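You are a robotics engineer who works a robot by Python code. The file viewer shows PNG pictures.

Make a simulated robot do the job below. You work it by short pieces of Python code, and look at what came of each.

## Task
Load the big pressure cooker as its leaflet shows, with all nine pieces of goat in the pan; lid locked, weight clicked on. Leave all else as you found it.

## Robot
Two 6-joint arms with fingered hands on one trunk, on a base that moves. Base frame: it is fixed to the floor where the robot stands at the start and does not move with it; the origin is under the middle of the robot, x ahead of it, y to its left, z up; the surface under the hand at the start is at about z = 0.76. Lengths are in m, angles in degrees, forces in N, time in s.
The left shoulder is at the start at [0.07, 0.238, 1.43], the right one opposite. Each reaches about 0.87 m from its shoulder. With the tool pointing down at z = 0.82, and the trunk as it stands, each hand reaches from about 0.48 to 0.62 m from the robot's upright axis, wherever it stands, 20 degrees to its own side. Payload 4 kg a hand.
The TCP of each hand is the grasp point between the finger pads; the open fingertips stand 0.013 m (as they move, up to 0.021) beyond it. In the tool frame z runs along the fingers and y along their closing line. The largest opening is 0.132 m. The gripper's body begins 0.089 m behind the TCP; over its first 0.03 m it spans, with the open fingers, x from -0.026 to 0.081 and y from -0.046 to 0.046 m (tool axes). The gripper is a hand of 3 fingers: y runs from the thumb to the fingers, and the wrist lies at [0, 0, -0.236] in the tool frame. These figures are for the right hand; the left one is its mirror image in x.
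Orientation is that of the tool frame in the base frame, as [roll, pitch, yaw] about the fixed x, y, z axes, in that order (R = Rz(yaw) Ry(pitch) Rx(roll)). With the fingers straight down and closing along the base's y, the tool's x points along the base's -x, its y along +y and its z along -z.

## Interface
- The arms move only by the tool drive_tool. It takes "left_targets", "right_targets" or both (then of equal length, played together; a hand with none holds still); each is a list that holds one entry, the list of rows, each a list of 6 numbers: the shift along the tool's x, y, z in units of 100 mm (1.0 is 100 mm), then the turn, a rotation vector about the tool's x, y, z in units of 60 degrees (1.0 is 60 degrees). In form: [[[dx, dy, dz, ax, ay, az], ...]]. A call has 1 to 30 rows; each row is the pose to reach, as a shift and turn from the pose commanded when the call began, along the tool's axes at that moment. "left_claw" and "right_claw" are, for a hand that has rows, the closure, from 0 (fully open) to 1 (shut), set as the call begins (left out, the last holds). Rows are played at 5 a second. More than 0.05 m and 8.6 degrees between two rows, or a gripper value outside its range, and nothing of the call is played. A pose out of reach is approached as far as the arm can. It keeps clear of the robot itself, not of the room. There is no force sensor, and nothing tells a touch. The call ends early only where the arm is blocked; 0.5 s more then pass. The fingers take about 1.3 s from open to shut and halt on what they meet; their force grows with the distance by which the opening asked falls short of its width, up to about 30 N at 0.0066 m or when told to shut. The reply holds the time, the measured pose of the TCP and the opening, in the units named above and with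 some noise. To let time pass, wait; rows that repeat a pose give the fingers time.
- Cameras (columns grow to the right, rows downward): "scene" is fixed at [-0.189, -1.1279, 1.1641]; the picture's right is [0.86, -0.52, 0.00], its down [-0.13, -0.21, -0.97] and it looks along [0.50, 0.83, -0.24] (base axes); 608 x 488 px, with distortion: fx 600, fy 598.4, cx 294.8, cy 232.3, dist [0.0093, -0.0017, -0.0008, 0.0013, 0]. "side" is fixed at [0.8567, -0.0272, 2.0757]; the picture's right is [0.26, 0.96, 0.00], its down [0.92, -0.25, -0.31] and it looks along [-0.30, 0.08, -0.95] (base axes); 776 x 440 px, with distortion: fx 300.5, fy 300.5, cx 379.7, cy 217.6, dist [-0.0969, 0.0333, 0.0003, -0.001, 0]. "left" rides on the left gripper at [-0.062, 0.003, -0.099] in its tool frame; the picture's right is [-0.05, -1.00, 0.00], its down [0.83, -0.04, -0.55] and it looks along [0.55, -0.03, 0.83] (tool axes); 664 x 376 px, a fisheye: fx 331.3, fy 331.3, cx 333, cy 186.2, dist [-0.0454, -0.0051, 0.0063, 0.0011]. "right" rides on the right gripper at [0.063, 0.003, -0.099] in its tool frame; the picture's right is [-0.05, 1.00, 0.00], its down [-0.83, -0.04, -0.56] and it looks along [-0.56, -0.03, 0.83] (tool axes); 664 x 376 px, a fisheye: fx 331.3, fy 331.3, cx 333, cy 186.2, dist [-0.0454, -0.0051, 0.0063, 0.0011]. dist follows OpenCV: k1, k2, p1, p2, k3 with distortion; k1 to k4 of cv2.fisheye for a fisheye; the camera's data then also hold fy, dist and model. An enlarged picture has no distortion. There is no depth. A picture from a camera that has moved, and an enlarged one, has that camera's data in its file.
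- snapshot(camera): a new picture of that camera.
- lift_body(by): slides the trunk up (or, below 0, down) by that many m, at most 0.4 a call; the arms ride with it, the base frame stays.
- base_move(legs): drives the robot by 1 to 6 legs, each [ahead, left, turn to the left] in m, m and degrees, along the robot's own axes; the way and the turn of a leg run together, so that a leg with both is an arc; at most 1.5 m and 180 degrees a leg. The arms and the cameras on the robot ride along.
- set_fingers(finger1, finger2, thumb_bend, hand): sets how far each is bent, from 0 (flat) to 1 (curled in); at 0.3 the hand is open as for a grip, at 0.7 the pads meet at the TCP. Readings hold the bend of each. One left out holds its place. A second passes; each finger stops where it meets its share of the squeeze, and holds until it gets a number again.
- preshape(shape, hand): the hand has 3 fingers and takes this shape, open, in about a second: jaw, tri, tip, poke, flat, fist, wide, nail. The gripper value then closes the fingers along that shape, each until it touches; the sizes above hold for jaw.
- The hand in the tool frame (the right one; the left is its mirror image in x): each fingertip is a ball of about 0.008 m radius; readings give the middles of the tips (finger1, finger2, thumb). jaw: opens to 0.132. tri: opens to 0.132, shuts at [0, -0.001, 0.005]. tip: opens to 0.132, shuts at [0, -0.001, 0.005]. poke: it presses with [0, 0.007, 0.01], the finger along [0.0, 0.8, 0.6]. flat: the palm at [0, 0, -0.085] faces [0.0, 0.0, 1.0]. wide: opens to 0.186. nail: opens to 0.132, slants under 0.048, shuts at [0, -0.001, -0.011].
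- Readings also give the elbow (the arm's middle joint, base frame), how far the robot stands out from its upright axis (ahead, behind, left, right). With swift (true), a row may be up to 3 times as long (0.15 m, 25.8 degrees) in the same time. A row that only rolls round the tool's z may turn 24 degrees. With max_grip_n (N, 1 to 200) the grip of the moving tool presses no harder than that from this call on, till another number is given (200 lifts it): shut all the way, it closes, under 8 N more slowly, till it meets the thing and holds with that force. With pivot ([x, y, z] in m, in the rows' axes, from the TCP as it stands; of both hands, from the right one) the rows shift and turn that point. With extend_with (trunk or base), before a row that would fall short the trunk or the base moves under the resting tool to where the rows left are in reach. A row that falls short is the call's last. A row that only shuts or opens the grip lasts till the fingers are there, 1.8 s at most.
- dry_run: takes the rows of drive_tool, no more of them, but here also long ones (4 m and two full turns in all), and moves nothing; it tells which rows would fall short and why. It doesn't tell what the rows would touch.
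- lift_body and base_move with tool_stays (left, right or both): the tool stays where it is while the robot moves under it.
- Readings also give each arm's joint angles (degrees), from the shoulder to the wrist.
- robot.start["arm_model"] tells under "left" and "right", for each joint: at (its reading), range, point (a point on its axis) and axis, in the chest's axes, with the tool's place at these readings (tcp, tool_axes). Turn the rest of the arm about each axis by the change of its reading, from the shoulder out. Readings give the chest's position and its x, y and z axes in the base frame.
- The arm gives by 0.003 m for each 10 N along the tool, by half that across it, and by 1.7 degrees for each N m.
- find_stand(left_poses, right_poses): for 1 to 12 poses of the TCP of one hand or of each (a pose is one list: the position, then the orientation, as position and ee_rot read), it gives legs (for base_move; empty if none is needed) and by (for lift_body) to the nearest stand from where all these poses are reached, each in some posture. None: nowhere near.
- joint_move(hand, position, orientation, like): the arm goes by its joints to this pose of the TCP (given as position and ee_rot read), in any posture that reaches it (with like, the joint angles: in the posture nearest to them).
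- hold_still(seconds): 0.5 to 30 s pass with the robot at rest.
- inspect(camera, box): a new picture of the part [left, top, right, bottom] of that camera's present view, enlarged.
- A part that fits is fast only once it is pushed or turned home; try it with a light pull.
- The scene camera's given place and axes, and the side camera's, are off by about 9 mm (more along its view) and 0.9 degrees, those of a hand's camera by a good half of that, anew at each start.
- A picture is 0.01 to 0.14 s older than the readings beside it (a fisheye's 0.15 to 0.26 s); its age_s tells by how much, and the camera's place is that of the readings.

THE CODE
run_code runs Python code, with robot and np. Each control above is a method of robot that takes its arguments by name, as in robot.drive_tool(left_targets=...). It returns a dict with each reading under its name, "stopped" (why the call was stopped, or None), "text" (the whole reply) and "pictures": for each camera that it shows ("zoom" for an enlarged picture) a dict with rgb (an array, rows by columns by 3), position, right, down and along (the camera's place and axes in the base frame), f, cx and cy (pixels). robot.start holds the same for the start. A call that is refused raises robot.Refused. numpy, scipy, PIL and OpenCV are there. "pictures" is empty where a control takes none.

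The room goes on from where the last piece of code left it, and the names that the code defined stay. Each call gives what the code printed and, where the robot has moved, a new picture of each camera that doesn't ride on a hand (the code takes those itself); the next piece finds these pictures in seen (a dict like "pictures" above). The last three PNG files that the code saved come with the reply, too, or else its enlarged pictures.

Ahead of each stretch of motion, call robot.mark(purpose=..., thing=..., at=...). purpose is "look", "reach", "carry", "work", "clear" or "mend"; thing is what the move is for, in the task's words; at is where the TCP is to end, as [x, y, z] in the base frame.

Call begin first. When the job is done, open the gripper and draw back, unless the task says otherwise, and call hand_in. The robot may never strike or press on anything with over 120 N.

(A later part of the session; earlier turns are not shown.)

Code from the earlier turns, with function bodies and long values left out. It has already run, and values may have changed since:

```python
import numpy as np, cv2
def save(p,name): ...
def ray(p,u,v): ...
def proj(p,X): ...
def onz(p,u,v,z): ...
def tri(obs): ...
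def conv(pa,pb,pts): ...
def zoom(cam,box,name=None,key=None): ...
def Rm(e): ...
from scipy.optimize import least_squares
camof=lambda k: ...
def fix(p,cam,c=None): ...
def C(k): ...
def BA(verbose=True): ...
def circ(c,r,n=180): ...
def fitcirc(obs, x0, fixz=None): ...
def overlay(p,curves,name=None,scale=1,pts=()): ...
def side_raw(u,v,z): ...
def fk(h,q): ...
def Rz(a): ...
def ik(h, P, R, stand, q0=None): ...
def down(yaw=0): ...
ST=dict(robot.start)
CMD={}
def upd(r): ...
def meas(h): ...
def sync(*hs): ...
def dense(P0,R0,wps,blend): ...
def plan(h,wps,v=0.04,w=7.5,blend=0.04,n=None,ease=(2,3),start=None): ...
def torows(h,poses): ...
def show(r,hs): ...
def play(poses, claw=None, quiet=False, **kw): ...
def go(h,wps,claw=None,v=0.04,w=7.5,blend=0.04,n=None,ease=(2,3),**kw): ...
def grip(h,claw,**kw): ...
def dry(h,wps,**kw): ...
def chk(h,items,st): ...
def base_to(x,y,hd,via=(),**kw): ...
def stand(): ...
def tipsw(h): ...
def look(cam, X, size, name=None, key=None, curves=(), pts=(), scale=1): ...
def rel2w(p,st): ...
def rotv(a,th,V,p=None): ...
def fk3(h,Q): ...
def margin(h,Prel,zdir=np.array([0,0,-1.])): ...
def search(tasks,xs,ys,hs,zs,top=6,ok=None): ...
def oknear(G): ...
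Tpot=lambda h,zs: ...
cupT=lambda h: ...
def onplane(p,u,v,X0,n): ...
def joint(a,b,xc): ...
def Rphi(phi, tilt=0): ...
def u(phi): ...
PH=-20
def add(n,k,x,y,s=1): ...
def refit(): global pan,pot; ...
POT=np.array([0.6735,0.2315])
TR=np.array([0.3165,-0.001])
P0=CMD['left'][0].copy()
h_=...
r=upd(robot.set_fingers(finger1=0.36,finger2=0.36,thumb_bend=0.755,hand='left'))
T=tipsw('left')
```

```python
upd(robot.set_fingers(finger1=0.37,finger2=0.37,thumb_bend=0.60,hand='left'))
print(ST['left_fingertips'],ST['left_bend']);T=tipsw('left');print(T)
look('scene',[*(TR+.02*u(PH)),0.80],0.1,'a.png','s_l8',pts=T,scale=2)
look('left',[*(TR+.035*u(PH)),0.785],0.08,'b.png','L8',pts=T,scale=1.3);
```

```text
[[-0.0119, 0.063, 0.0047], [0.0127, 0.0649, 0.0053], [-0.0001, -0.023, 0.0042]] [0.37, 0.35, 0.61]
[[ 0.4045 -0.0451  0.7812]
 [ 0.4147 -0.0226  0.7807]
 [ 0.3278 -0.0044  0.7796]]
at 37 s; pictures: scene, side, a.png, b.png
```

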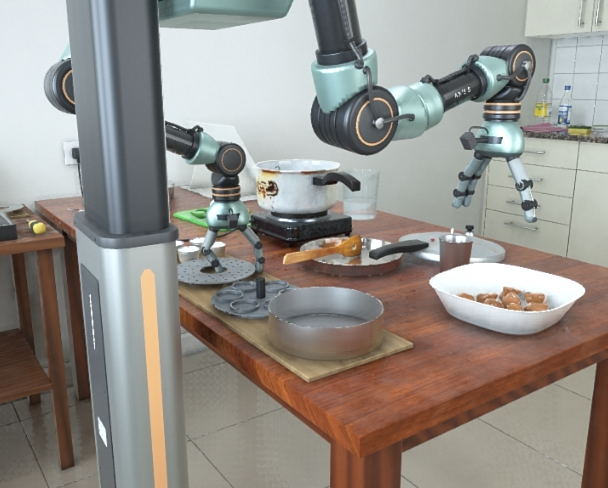

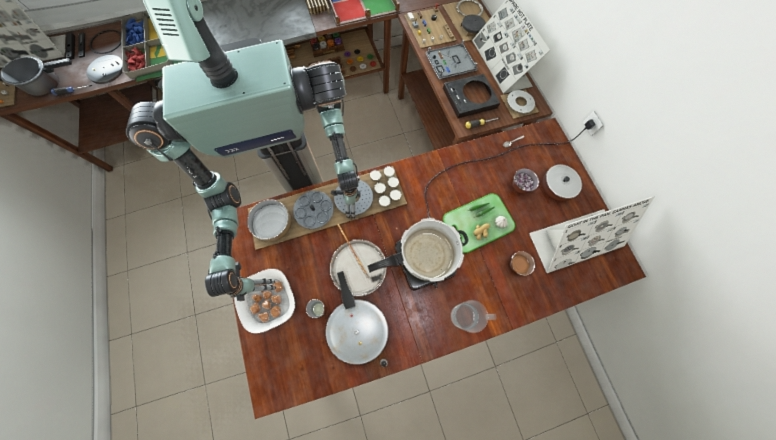

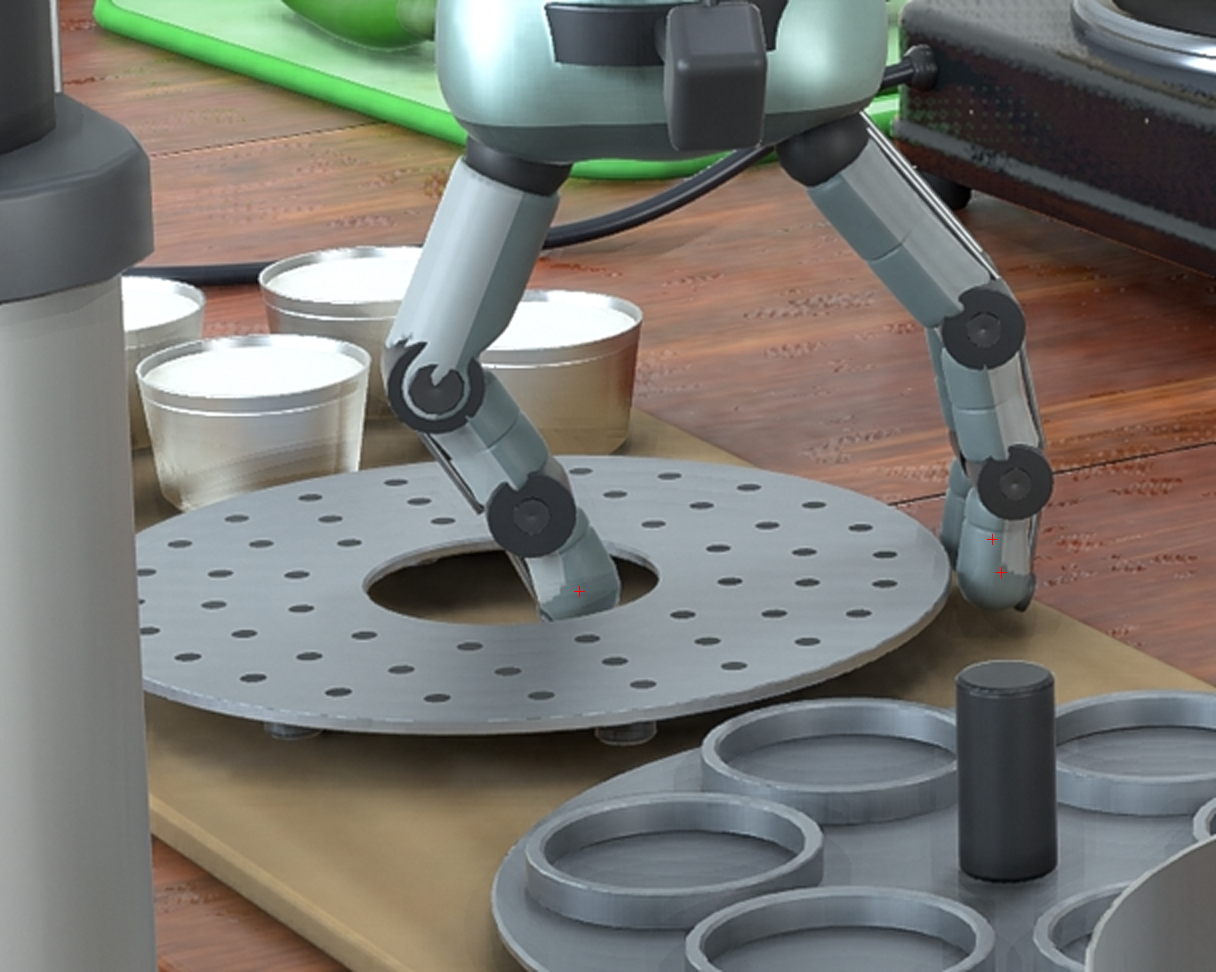

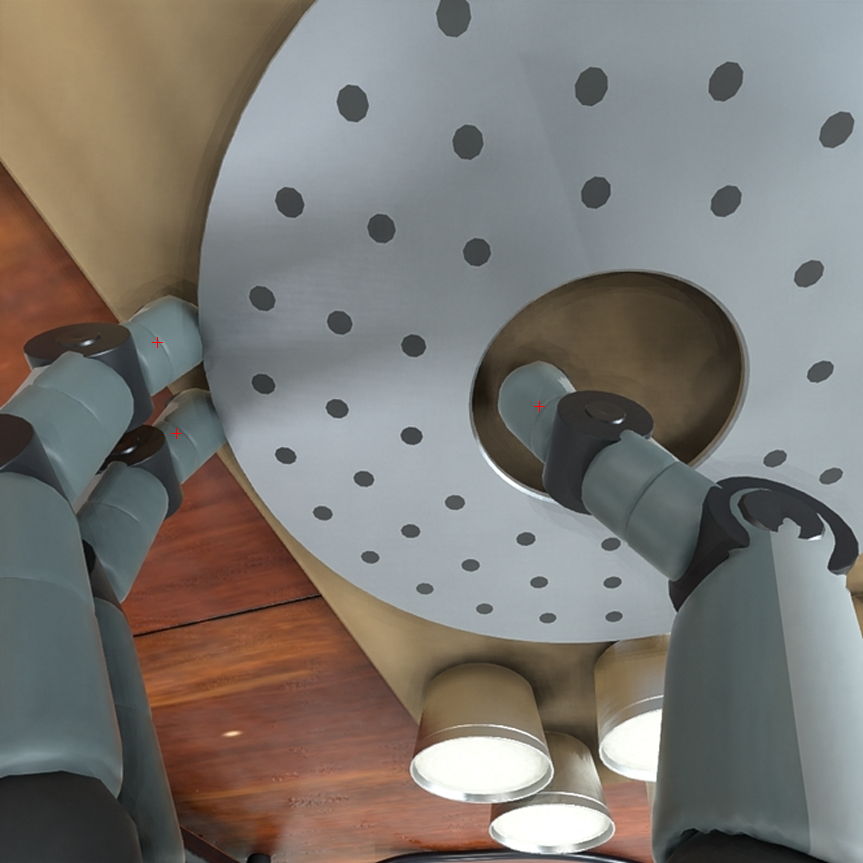

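```python
go('left',[([*(TR+0.037*u(PH)),0.7795],Rphi(PH,1))],v=0.015)
T=tipsw('left');print(T,ST['left_bend'])
r=upd(robot.set_fingers(finger1=0.385,finger2=0.385,thumb_bend=0.72,hand='left'))
show(r,['left']);print(ST['left_fingertips'],ST['left_bend'])
T=tipsw('left');print(T,np.linalg.norm(T[:,:2]-TR,axis=1))
look('scene',[*(TR+.02*u(PH)),0.80],0.1,'a.png',None,pts=T,curves=[circ([*TR,.7825],.03,60),circ([*TR,.7825],.09,120)],scale=2);
```

```text
left pos [ 0.3518 -0.0135  0.783 ] err mm [0.5 0.2 3.5] rot err [ 0.1 -0.4 -0.2] gap 0.0736 q [-39.5, -0.7, 0.0, 107.9, -0.3, -67.2, -20.5]
t 38.0 stand [ 0.175 -0.246  0.006  1.429] stopped None
[[ 0.4062 -0.0466  0.7798]
 [ 0.4153 -0.0239  0.7793]
 [ 0.3282 -0.0049  0.7786]] [0.37, 0.37, 0.59]
left pos [ 0.3495 -0.0133  0.7844] err mm [-1.8  0.4  4.9] rot err [ 0.3  0.1 -0.1] gap 0.067 q [-39.6, -0.7, 0.0, 108.1, -0.5, -67.8, -20.5]
t 38.9 stand [ 0.175 -0.248  0.006  1.428] stopped None
[[-0.012, 0.0613, 0.0051], [0.0116, 0.0611, 0.0051], [-0.0001, -0.021, 0.0046]] [0.38, 0.38, 0.64]
[[ 0.403  -0.0456  0.7801]
 [ 0.4109 -0.0234  0.7802]
 [ 0.3298 -0.0062  0.7795]] [0.0973 0.0971 0.0143]
at 39 s; pictures: scene, side, a.png
```

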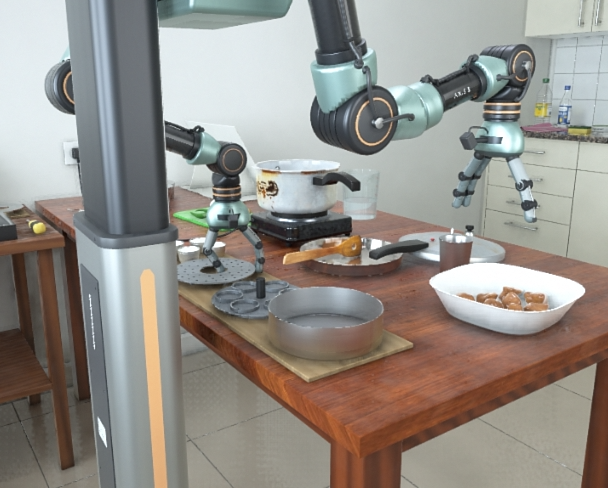

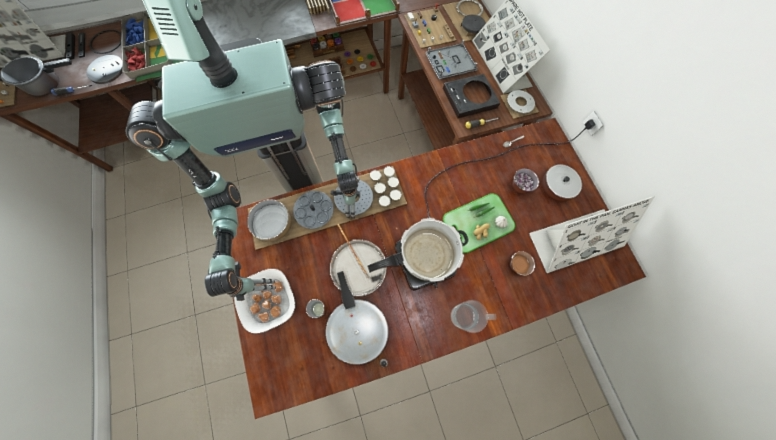

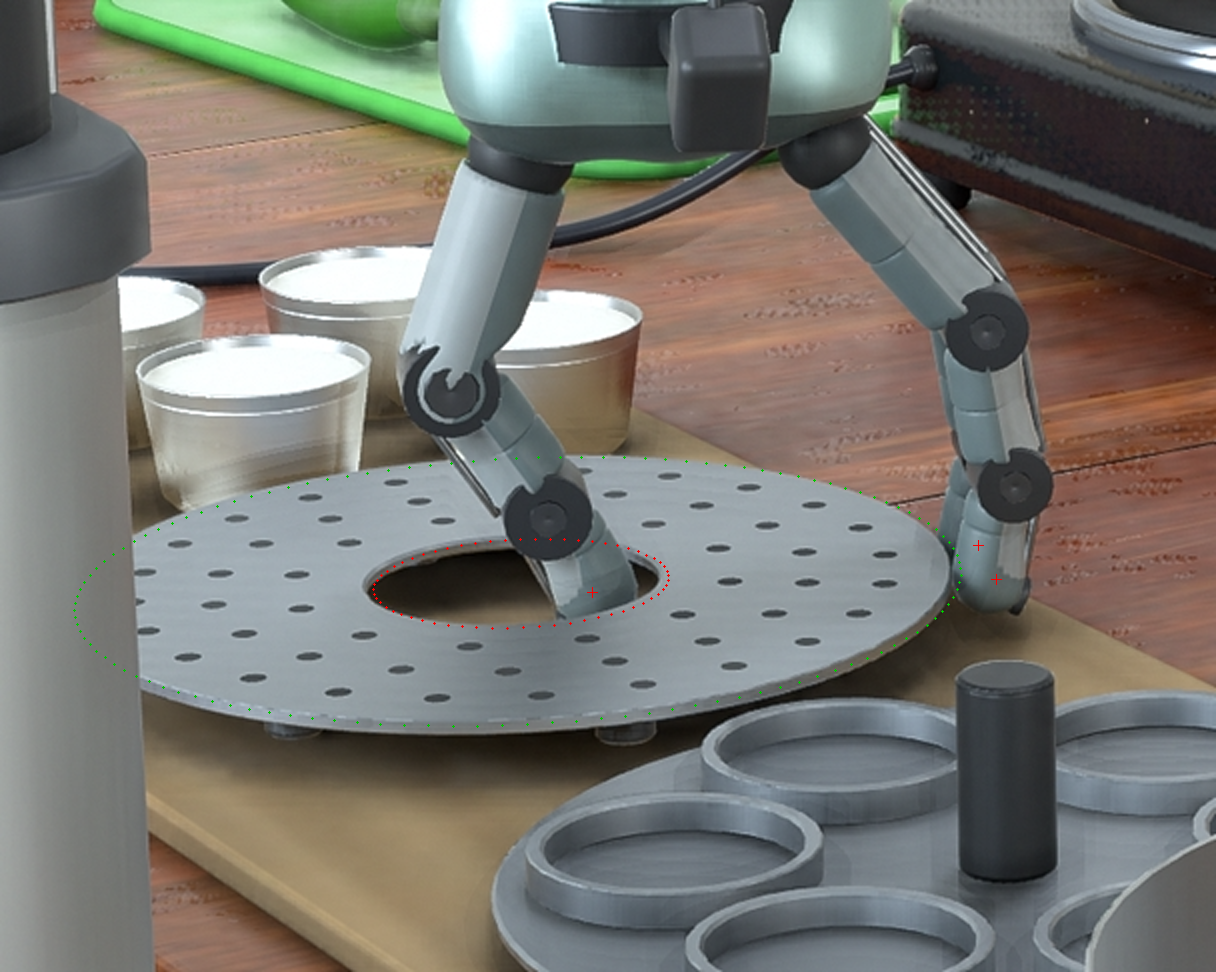

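```python
TR=np.array([0.3155,-0.0008])
go('left',[([*(TR+0.040*u(PH)),0.7845],Rphi(PH,1))],v=0.015,max_grip_n=200)
upd(robot.set_fingers(finger1=0.39,finger2=0.39,thumb_bend=0.55,hand='left'))
go('left',[([*(TR+0.048*u(PH)),0.7820],Rphi(PH,1))],v=0.015)
T=tipsw('left');print(T,ST['left_bend'],np.linalg.norm(T[:,:2]-TR,axis=1))
r=upd(robot.set_fingers(finger1=0.58,finger2=0.58,thumb_bend=0.75,hand='left'))
show(r,['left']);print(ST['left_fingertips'],ST['left_bend'])
T=tipsw('left');print(T,np.linalg.norm(T[:,:2]-TR,axis=1))
look('scene',[*(TR+.02*u(PH)),0.80],0.1,'a.png',None,pts=T,curves=[circ([*TR,.7825],.03,60),circ([*TR,.7825],.09,120)],scale=2);
```

```text
left pos [ 0.3522 -0.0133  0.7854] err mm [-0.9  1.2  0.9] rot err [-0.1 -0.3 -0.2] gap 0.0604 q [-39.6, -0.7, 0.0, 108.5, -0.2, -67.5, -20.5]
t 39.8 stand [ 0.175 -0.247  0.     1.428] stopped None
left pos [ 0.361  -0.0156  0.7821] err mm [0.4 1.6 0.1] rot err [-0.1 -0.3 -0.2] gap 0.0745 q [-38.1, -1.2, 0.0, 107.3, -0.7, -68.0, -20.7]
t 42.0 stand [ 0.176 -0.247  0.006  1.428] stopped None
[[ 0.4121 -0.0477  0.7788]
 [ 0.421  -0.025   0.7781]
 [ 0.3334 -0.0051  0.7795]] [0.39, 0.39, 0.55] [0.1074 0.1082 0.0184]
left pos [ 0.3614 -0.0157  0.7816] err mm [ 0.8  1.5 -0.4] rot err [ 0.1 -0.1 -0.1] gap 0.0093 q [-38.0, -1.3, 0.0, 107.2, -0.7, -67.9, -20.6]
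t 43.3 stand [ 0.176 -0.247  0.     1.428] stopped None
[[-0.0121, 0.0156, 0.0021], [0.0116, 0.0155, 0.0026], [0.0007, -0.006, 0.0018]] [0.67, 0.67, 0.71]
[[ 0.3719 -0.0324  0.7798]
 [ 0.38   -0.0101  0.7793]
 [ 0.356  -0.013   0.7797]] [0.0647 0.0652 0.0423]
at 43 s; pictures: scene, side, a.png
```

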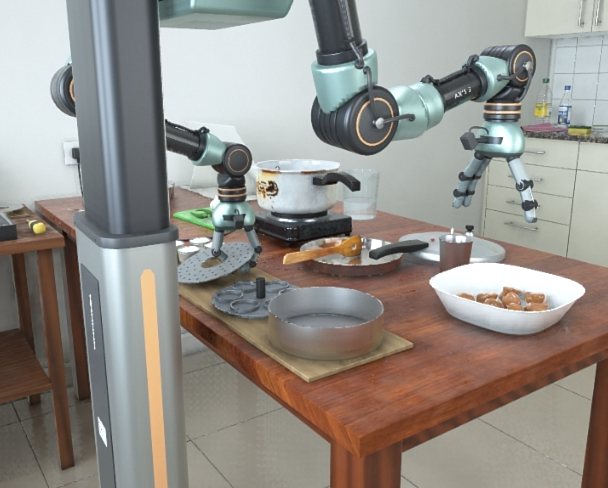

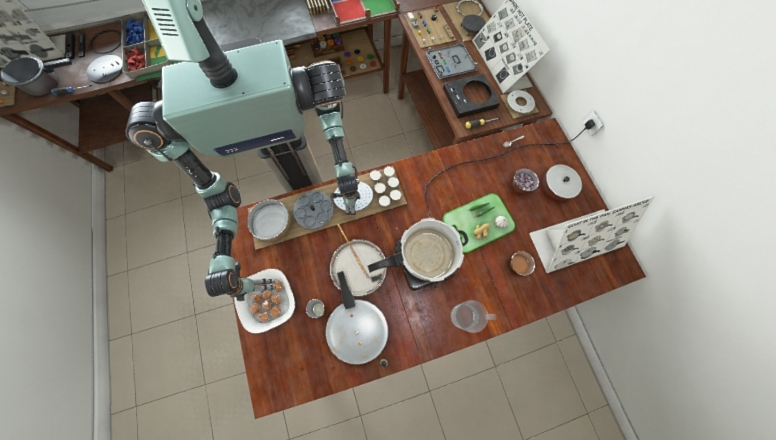

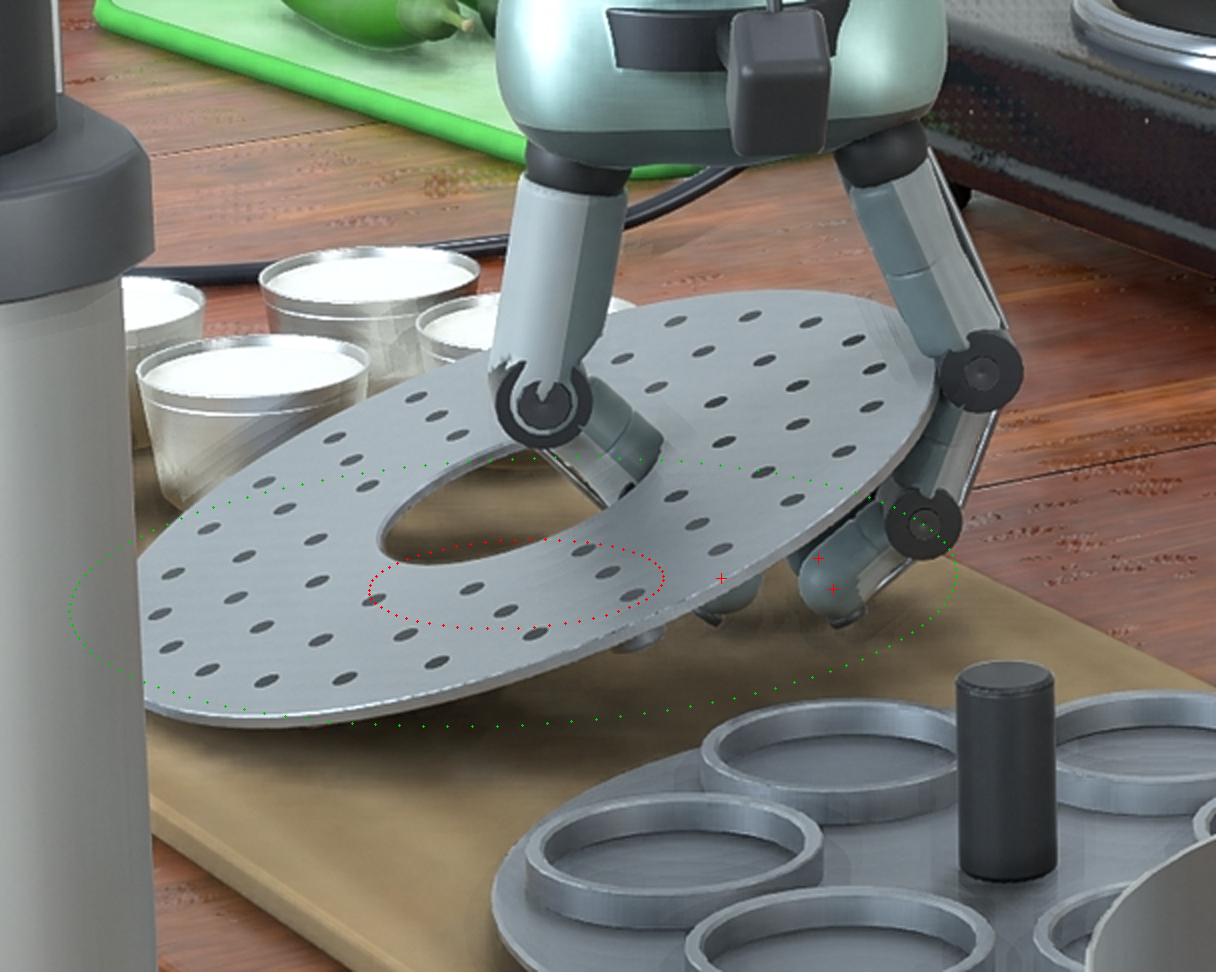

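```python
robot.mark(purpose='carry',thing='trivet',at=[*(POT+.047*u(-55)),0.852])
P0=CMD['left'][0].copy()
go('left',[(P0+[0,0,0.07],None)],v=0.02)
print(ST['left_fingertips'],ST['left_bend'])
T=tipsw('left')
look('scene',[*(TR+.01*u(PH)),0.86],0.11,'a.png','s_l9',pts=T,scale=2);
```

```text
left pos [ 0.3597 -0.0177  0.8525] err mm [-0.9 -0.5  0.5] rot err [ 0.2 -0.1 -0.1] gap 0.0183 q [-42.6, -2.3, 0.0, 122.6, -1.5, -78.8, -21.4]
t 45.0 stand [ 0.176 -0.247  0.006  1.428] stopped None
[[-0.0114, 0.0428, 0.0067], [0.0117, 0.043, 0.0058], [-0.0009, 0.0148, -0.0066]] [0.49, 0.49, 0.98]
at 45 s; pictures: scene, side, a.png
```

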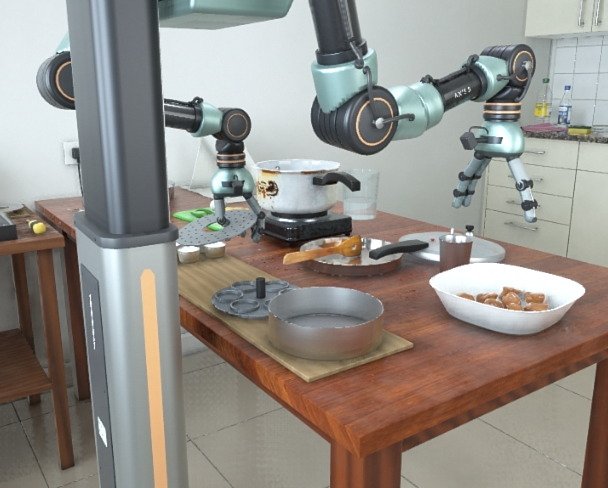

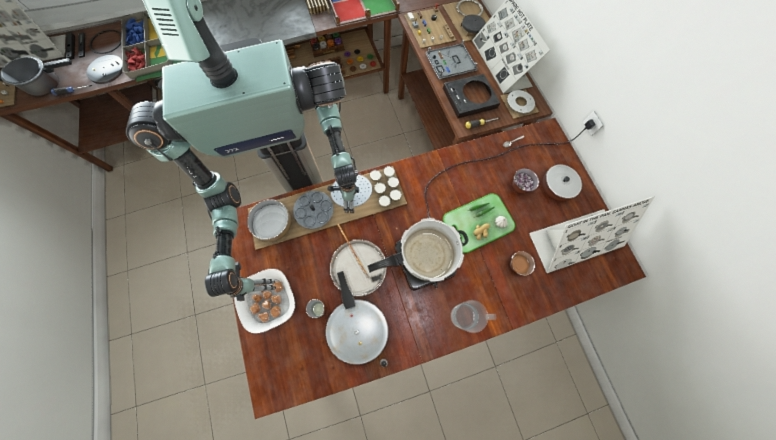

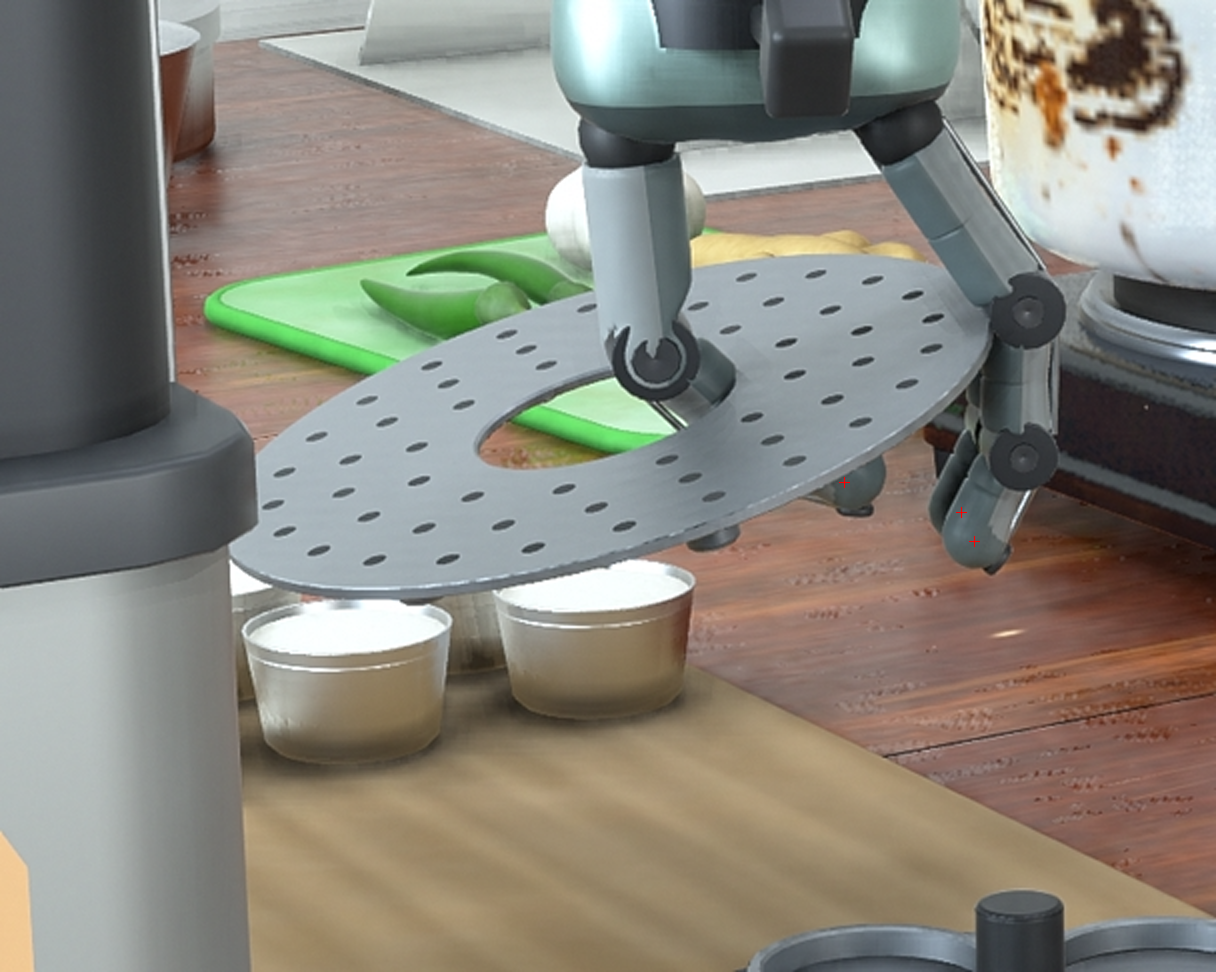

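```python
P,R=meas('left');p=C('s_l9')
def tl(a,b,x): return R.T@(onplane(p,a/2,b/2,P+R@[x,0,0],R[:,0])-P)
print('mid cap',tl(1027,312,-.021),'dist cap',tl(1024,460,-.021))
def circ3(c,n,r,N=360):
    n=np.array(n,float);n/=np.linalg.norm(n);a=np.cross(n,[1,0,0.01]);a/=np.linalg.norm(a);b=np.cross(n,a)
    t=np.linspace(0,2*np.pi,N,endpoint=False)[:,None];return c+r*(np.cos(t)*a+np.sin(t)*b)
def cres(p,X,pts):
    Q=proj(p,X);out=[];N=len(Q)
    for uv in pts:
        i=np.hypot(*(Q-uv).T).argmin();t=Q[(i+1)%N]-Q[i-1];t/=np.linalg.norm(t);w=np.array(uv)-Q[i];out.append(t[0]*w[1]-t[1]*w[0])
    return out
op=np.array([(229,548),(300,402),(450,333),(790,254),(950,270),(993,318),(900,432),(700,520),(350,587)])/2
ip=np.array([(474,446),(520,402),(590,373),(540,467),(650,445),(735,378)])/2
def res(x):
    c=P+R@x[:3];n=R@np.array([x[3],x[4],-1])
    return np.r_[cres(p,circ3(c,n,.09),op),cres(p,circ3(c,n,.03),ip),x[0]/0.003]
s=least_squares(res,[0,-.03,-.02,0,-.3],diff_step=1e-3,x_scale=.01);print(s.x,s.fun.round(1),np.degrees(np.arctan(s.x[3:])))
TV=s.x
X=circ3(TV[:3],[TV[3],TV[4],-1],.09);print(X[X[:,1].argmin()],X[X[:,1].argmax()],X[X[:,2].argmax()])
```

```text
mid cap [-0.021   0.0554 -0.048 ] dist cap [-0.021   0.0535 -0.0139]
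[-0.0007 -0.0384 -0.0273 -0.0842 -0.2195] [-0.8  3.   0.1  0.3  0.6 -0.2 -0.4 -2.6  1.4  0.3 -1.9 -1.5  0.7  1.7  0.5 -0.2] [ -4.8117 -12.3824]
[ 0.0007 -0.1263 -0.0081] [-0.0021  0.0495 -0.0465] [-0.0316 -0.1204 -0.0067]
at 45 s; pictures: none, as the robot has not moved
```

```python
PH2=-55
wps=[([0.39,0.0,0.92],None),([0.50,0.08,0.998],Rphi(-38,1)),([*(POT+.036*u(PH2)),0.998],Rphi(PH2,1),0.02),([*(POT+.036*u(PH2)),0.975],None)]
go('left',wps,v=0.03)
print(ST['left_fingertips'],ST['left_bend'])
T=tipsw('left')
rim=circ([*POT,.9545],.11,120)
look('scene',[*POT,0.98],0.14,'a.png',None,pts=T,curves=[rim],scale=1.5)
look('side',[*POT,0.96],0.15,'b.png',None,pts=T,curves=[rim],scale=1.5)
look('left',[*POT,0.95],0.25,'c.png','L10',pts=T,curves=[rim],scale=1.3);
```

```text
left pos [0.6941 0.2002 0.9763] err mm [-0.  -1.8  1.3] rot err [ 0.  -0.4 -0.1] gap 0.0179 q [22.3, 30.2, 0.0, 76.2, 29.2, -99.2, -62.0]
t 49.8 stand [ 0.177 -0.245  0.006  1.429] stopped None
[[-0.0114, 0.0428, 0.0067], [0.0117, 0.043, 0.0058], [-0.0009, 0.0148, -0.0066]] [0.49, 0.49, 0.97]
at 50 s; pictures: scene, side, a.png, b.png, c.png
```

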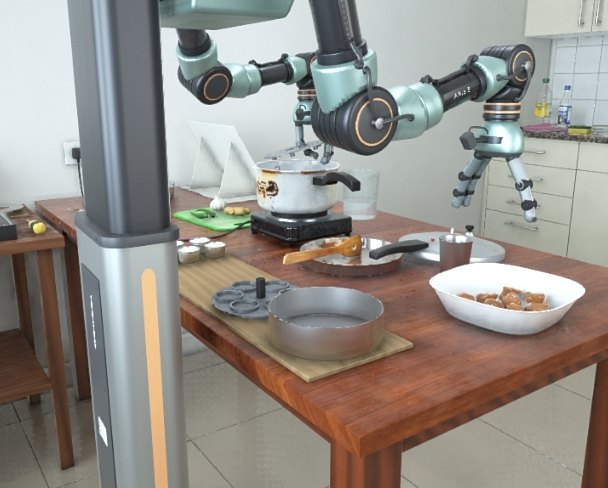

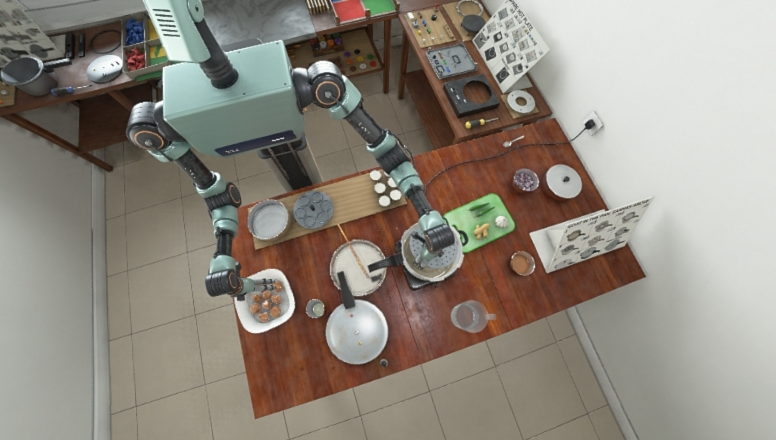

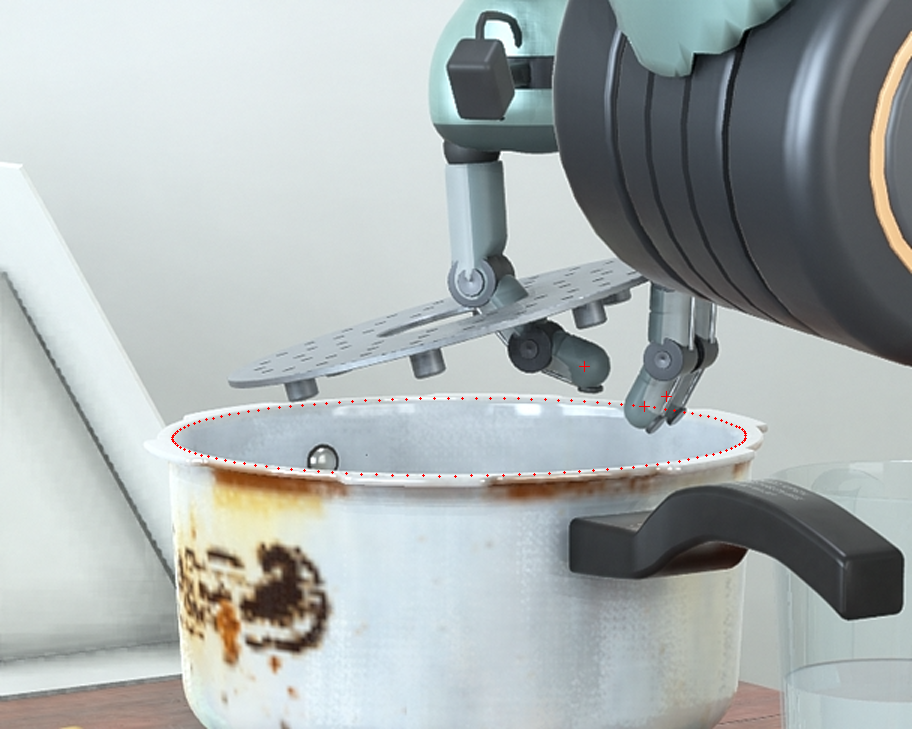

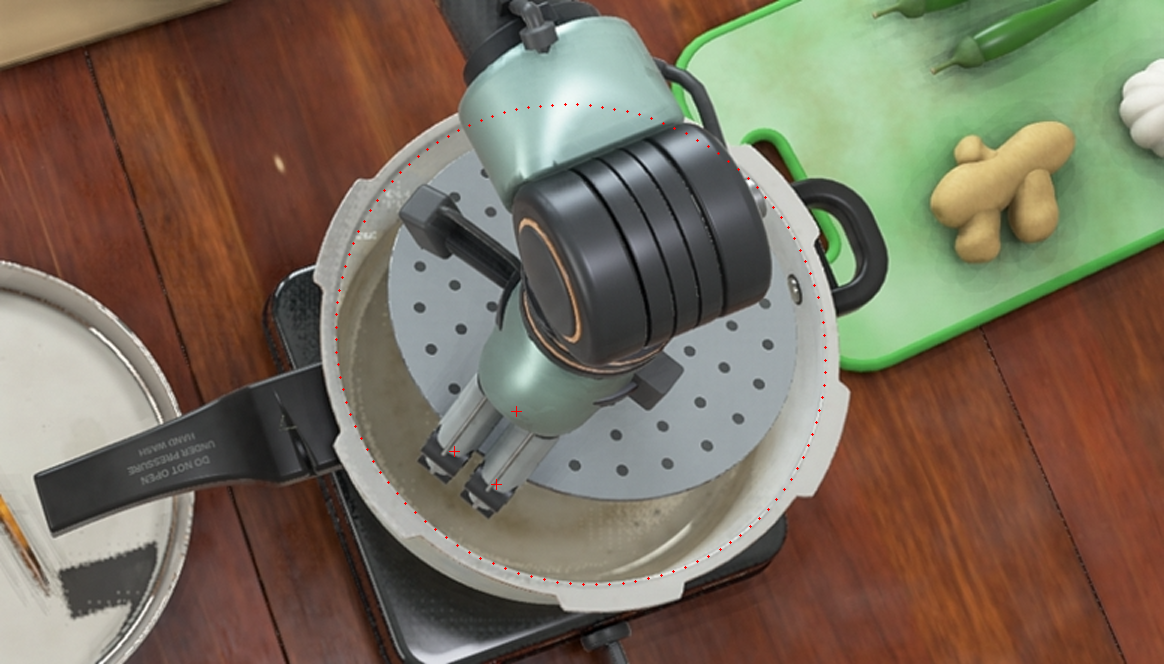

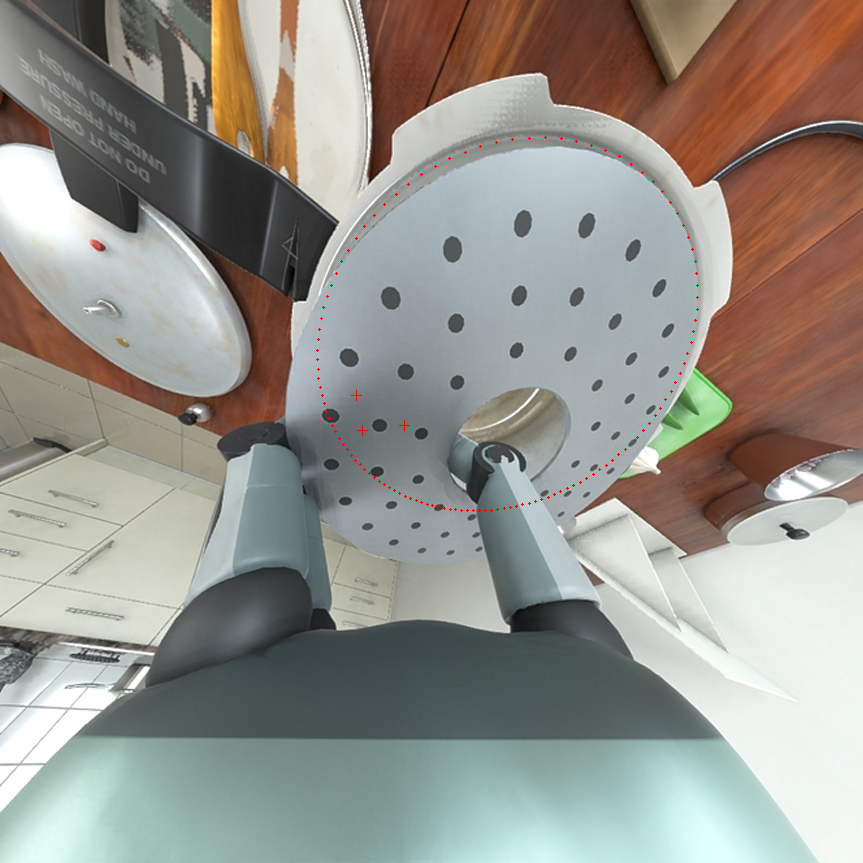

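```python
go('left',[([*(POT+.036*u(PH2)+[0,0.001]),0.857],None)],v=0.025,ease=(2,4))
robot.mark(purpose='clear',thing='trivet',at=[*(POT+.036*u(PH2)),1.0])
r=upd(robot.set_fingers(finger1=0.45,finger2=0.45,thumb_bend=0.68,hand='left'));print(ST['left_fingertips'],ST['left_bend'])
r=upd(robot.set_fingers(finger1=0.41,finger2=0.41,thumb_bend=0.56,hand='left'));print(ST['left_fingertips'],ST['left_bend'])
show(r,['left'])
T=tipsw('left')
cs=[rim,circ([*POT,.852],.09,120),circ([*POT,.852],.03,60)]
look('side',[*POT,0.90],0.15,'b.png',None,pts=T,curves=cs,scale=1.5)
look('left',[*POT,0.85],0.12,'c.png','L11',pts=T,curves=cs,scale=1.3);
```

```text
left pos [0.694  0.2023 0.8579] err mm [-0.1 -0.7  0.9] rot err [ 0.  -0.4 -0.1] gap 0.018 q [24.4, 23.7, 0.0, 53.7, 22.9, -79.9, -69.3]
t 51.9 stand [ 0.178 -0.245  0.006  1.429] stopped None
[[-0.0119, 0.0456, 0.0058], [0.0119, 0.0456, 0.0059], [-0.0005, -0.034, 0.0084]] [0.47, 0.48, 0.63]
[[-0.0118, 0.0522, 0.0051], [0.0124, 0.0535, 0.0056], [0.0005, -0.0407, 0.0093]] [0.43, 0.42, 0.4]
left pos [0.6948 0.2023 0.8608] err mm [ 0.7 -0.7  3.8] rot err [ 0.4 -0.2 -0.2] gap 0.0802 q [24.7, 23.7, 0.0, 53.7, 22.2, -80.3, -69.2]
t 54.4 stand [ 0.178 -0.247 -0.011  1.428] stopped None
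at 54 s; pictures: scene, side, b.png, c.png
```

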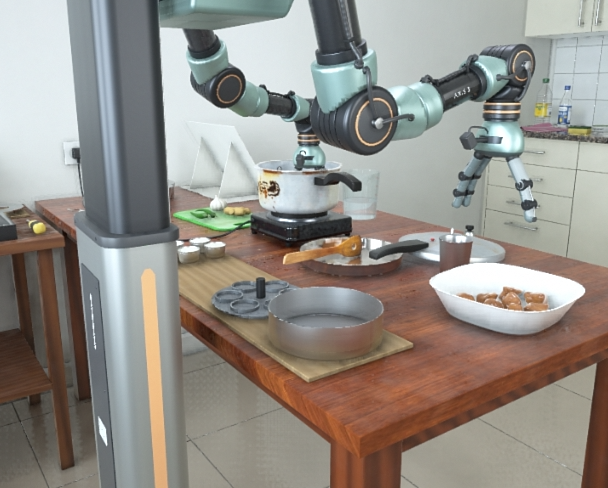

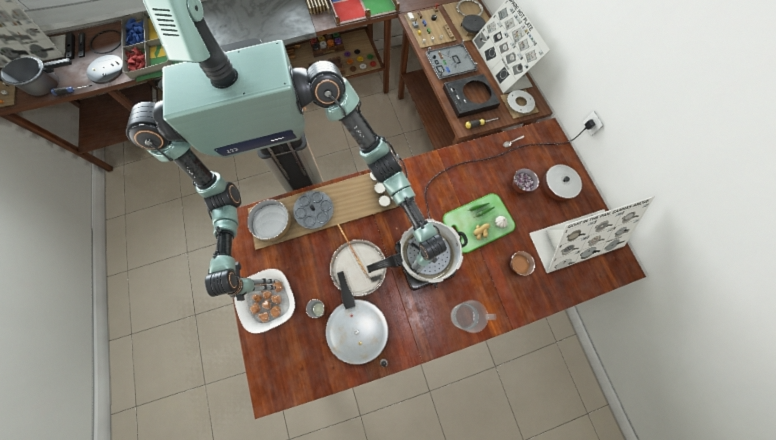

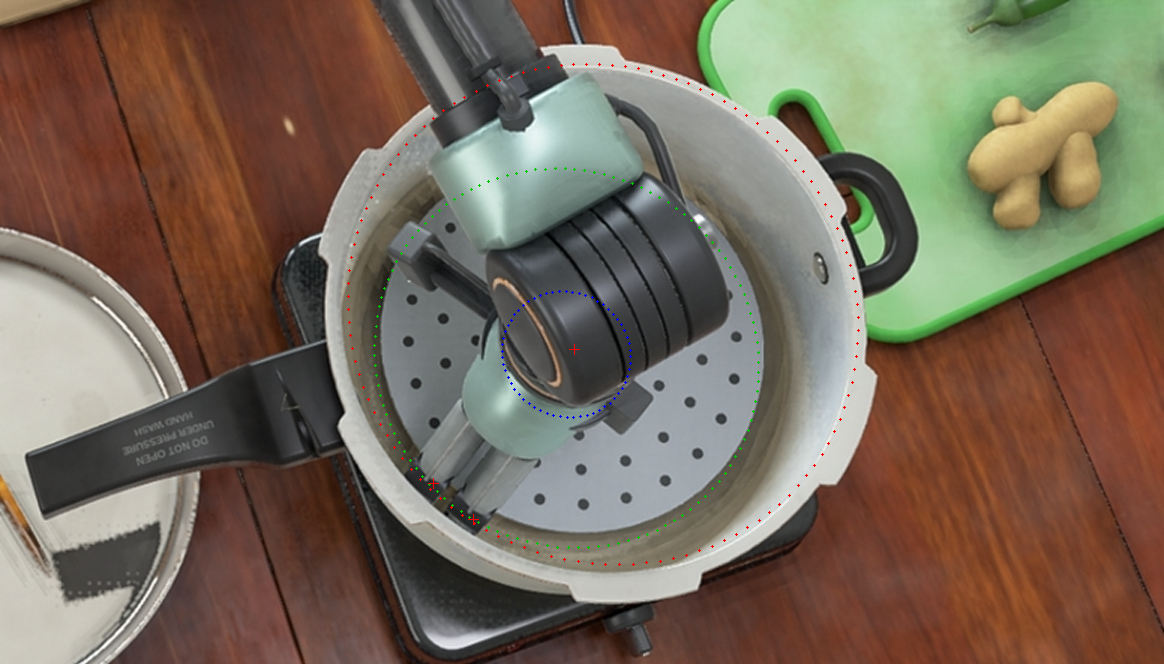

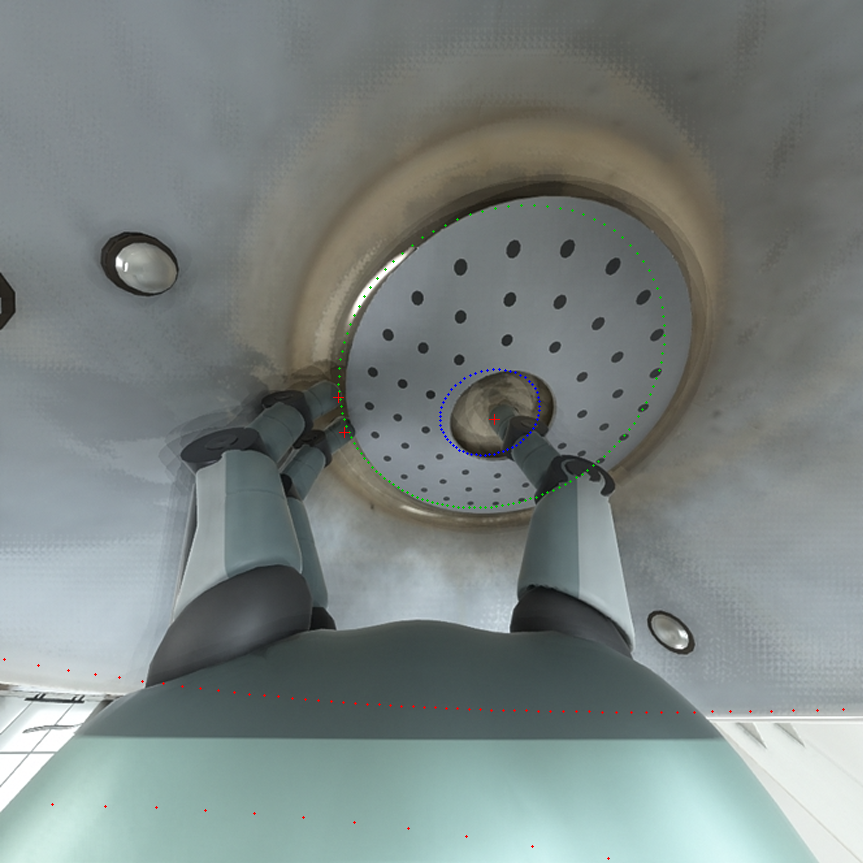

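```python
robot.mark(purpose='work',thing='trivet',at=[*POT,0.86])
P0=CMD['left'][0].copy()
go('left',[(P0+[*(-0.002*u(PH2)),0.022],None)],v=0.02,ease=(1,1),quiet=True)
go('left',[([*(POT-0.003*u(PH2)),0.882],Rphi(PH2,0))],claw=0.97,v=0.015)
T=tipsw('left');print(ST['left_fingertips'])
look('side',[*POT,0.90],0.15,'b.png','t_p12',pts=T,curves=cs+[circ([*POT,.9545],.116,120)],scale=2)
look('left',[*POT,0.85],0.11,'c.png','L12',pts=T,curves=cs,scale=1.5);
```

```text
left pos [0.673  0.2346 0.8828] err mm [1.2 0.6 0.8] rot err [ 0.1 -0.1 -0.2] gap 0.0312 q [20.6, 28.9, 0.0, 60.8, 27.1, -84.4, -68.9]
t 57.4 stand [ 0.177 -0.246  0.     1.429] stopped None
[[-0.0122, 0.0384, 0.0047], [0.012, 0.0369, 0.0053], [0.0, -0.0109, 0.004]]
at 59 s; pictures: scene, side, b.png, c.png
```

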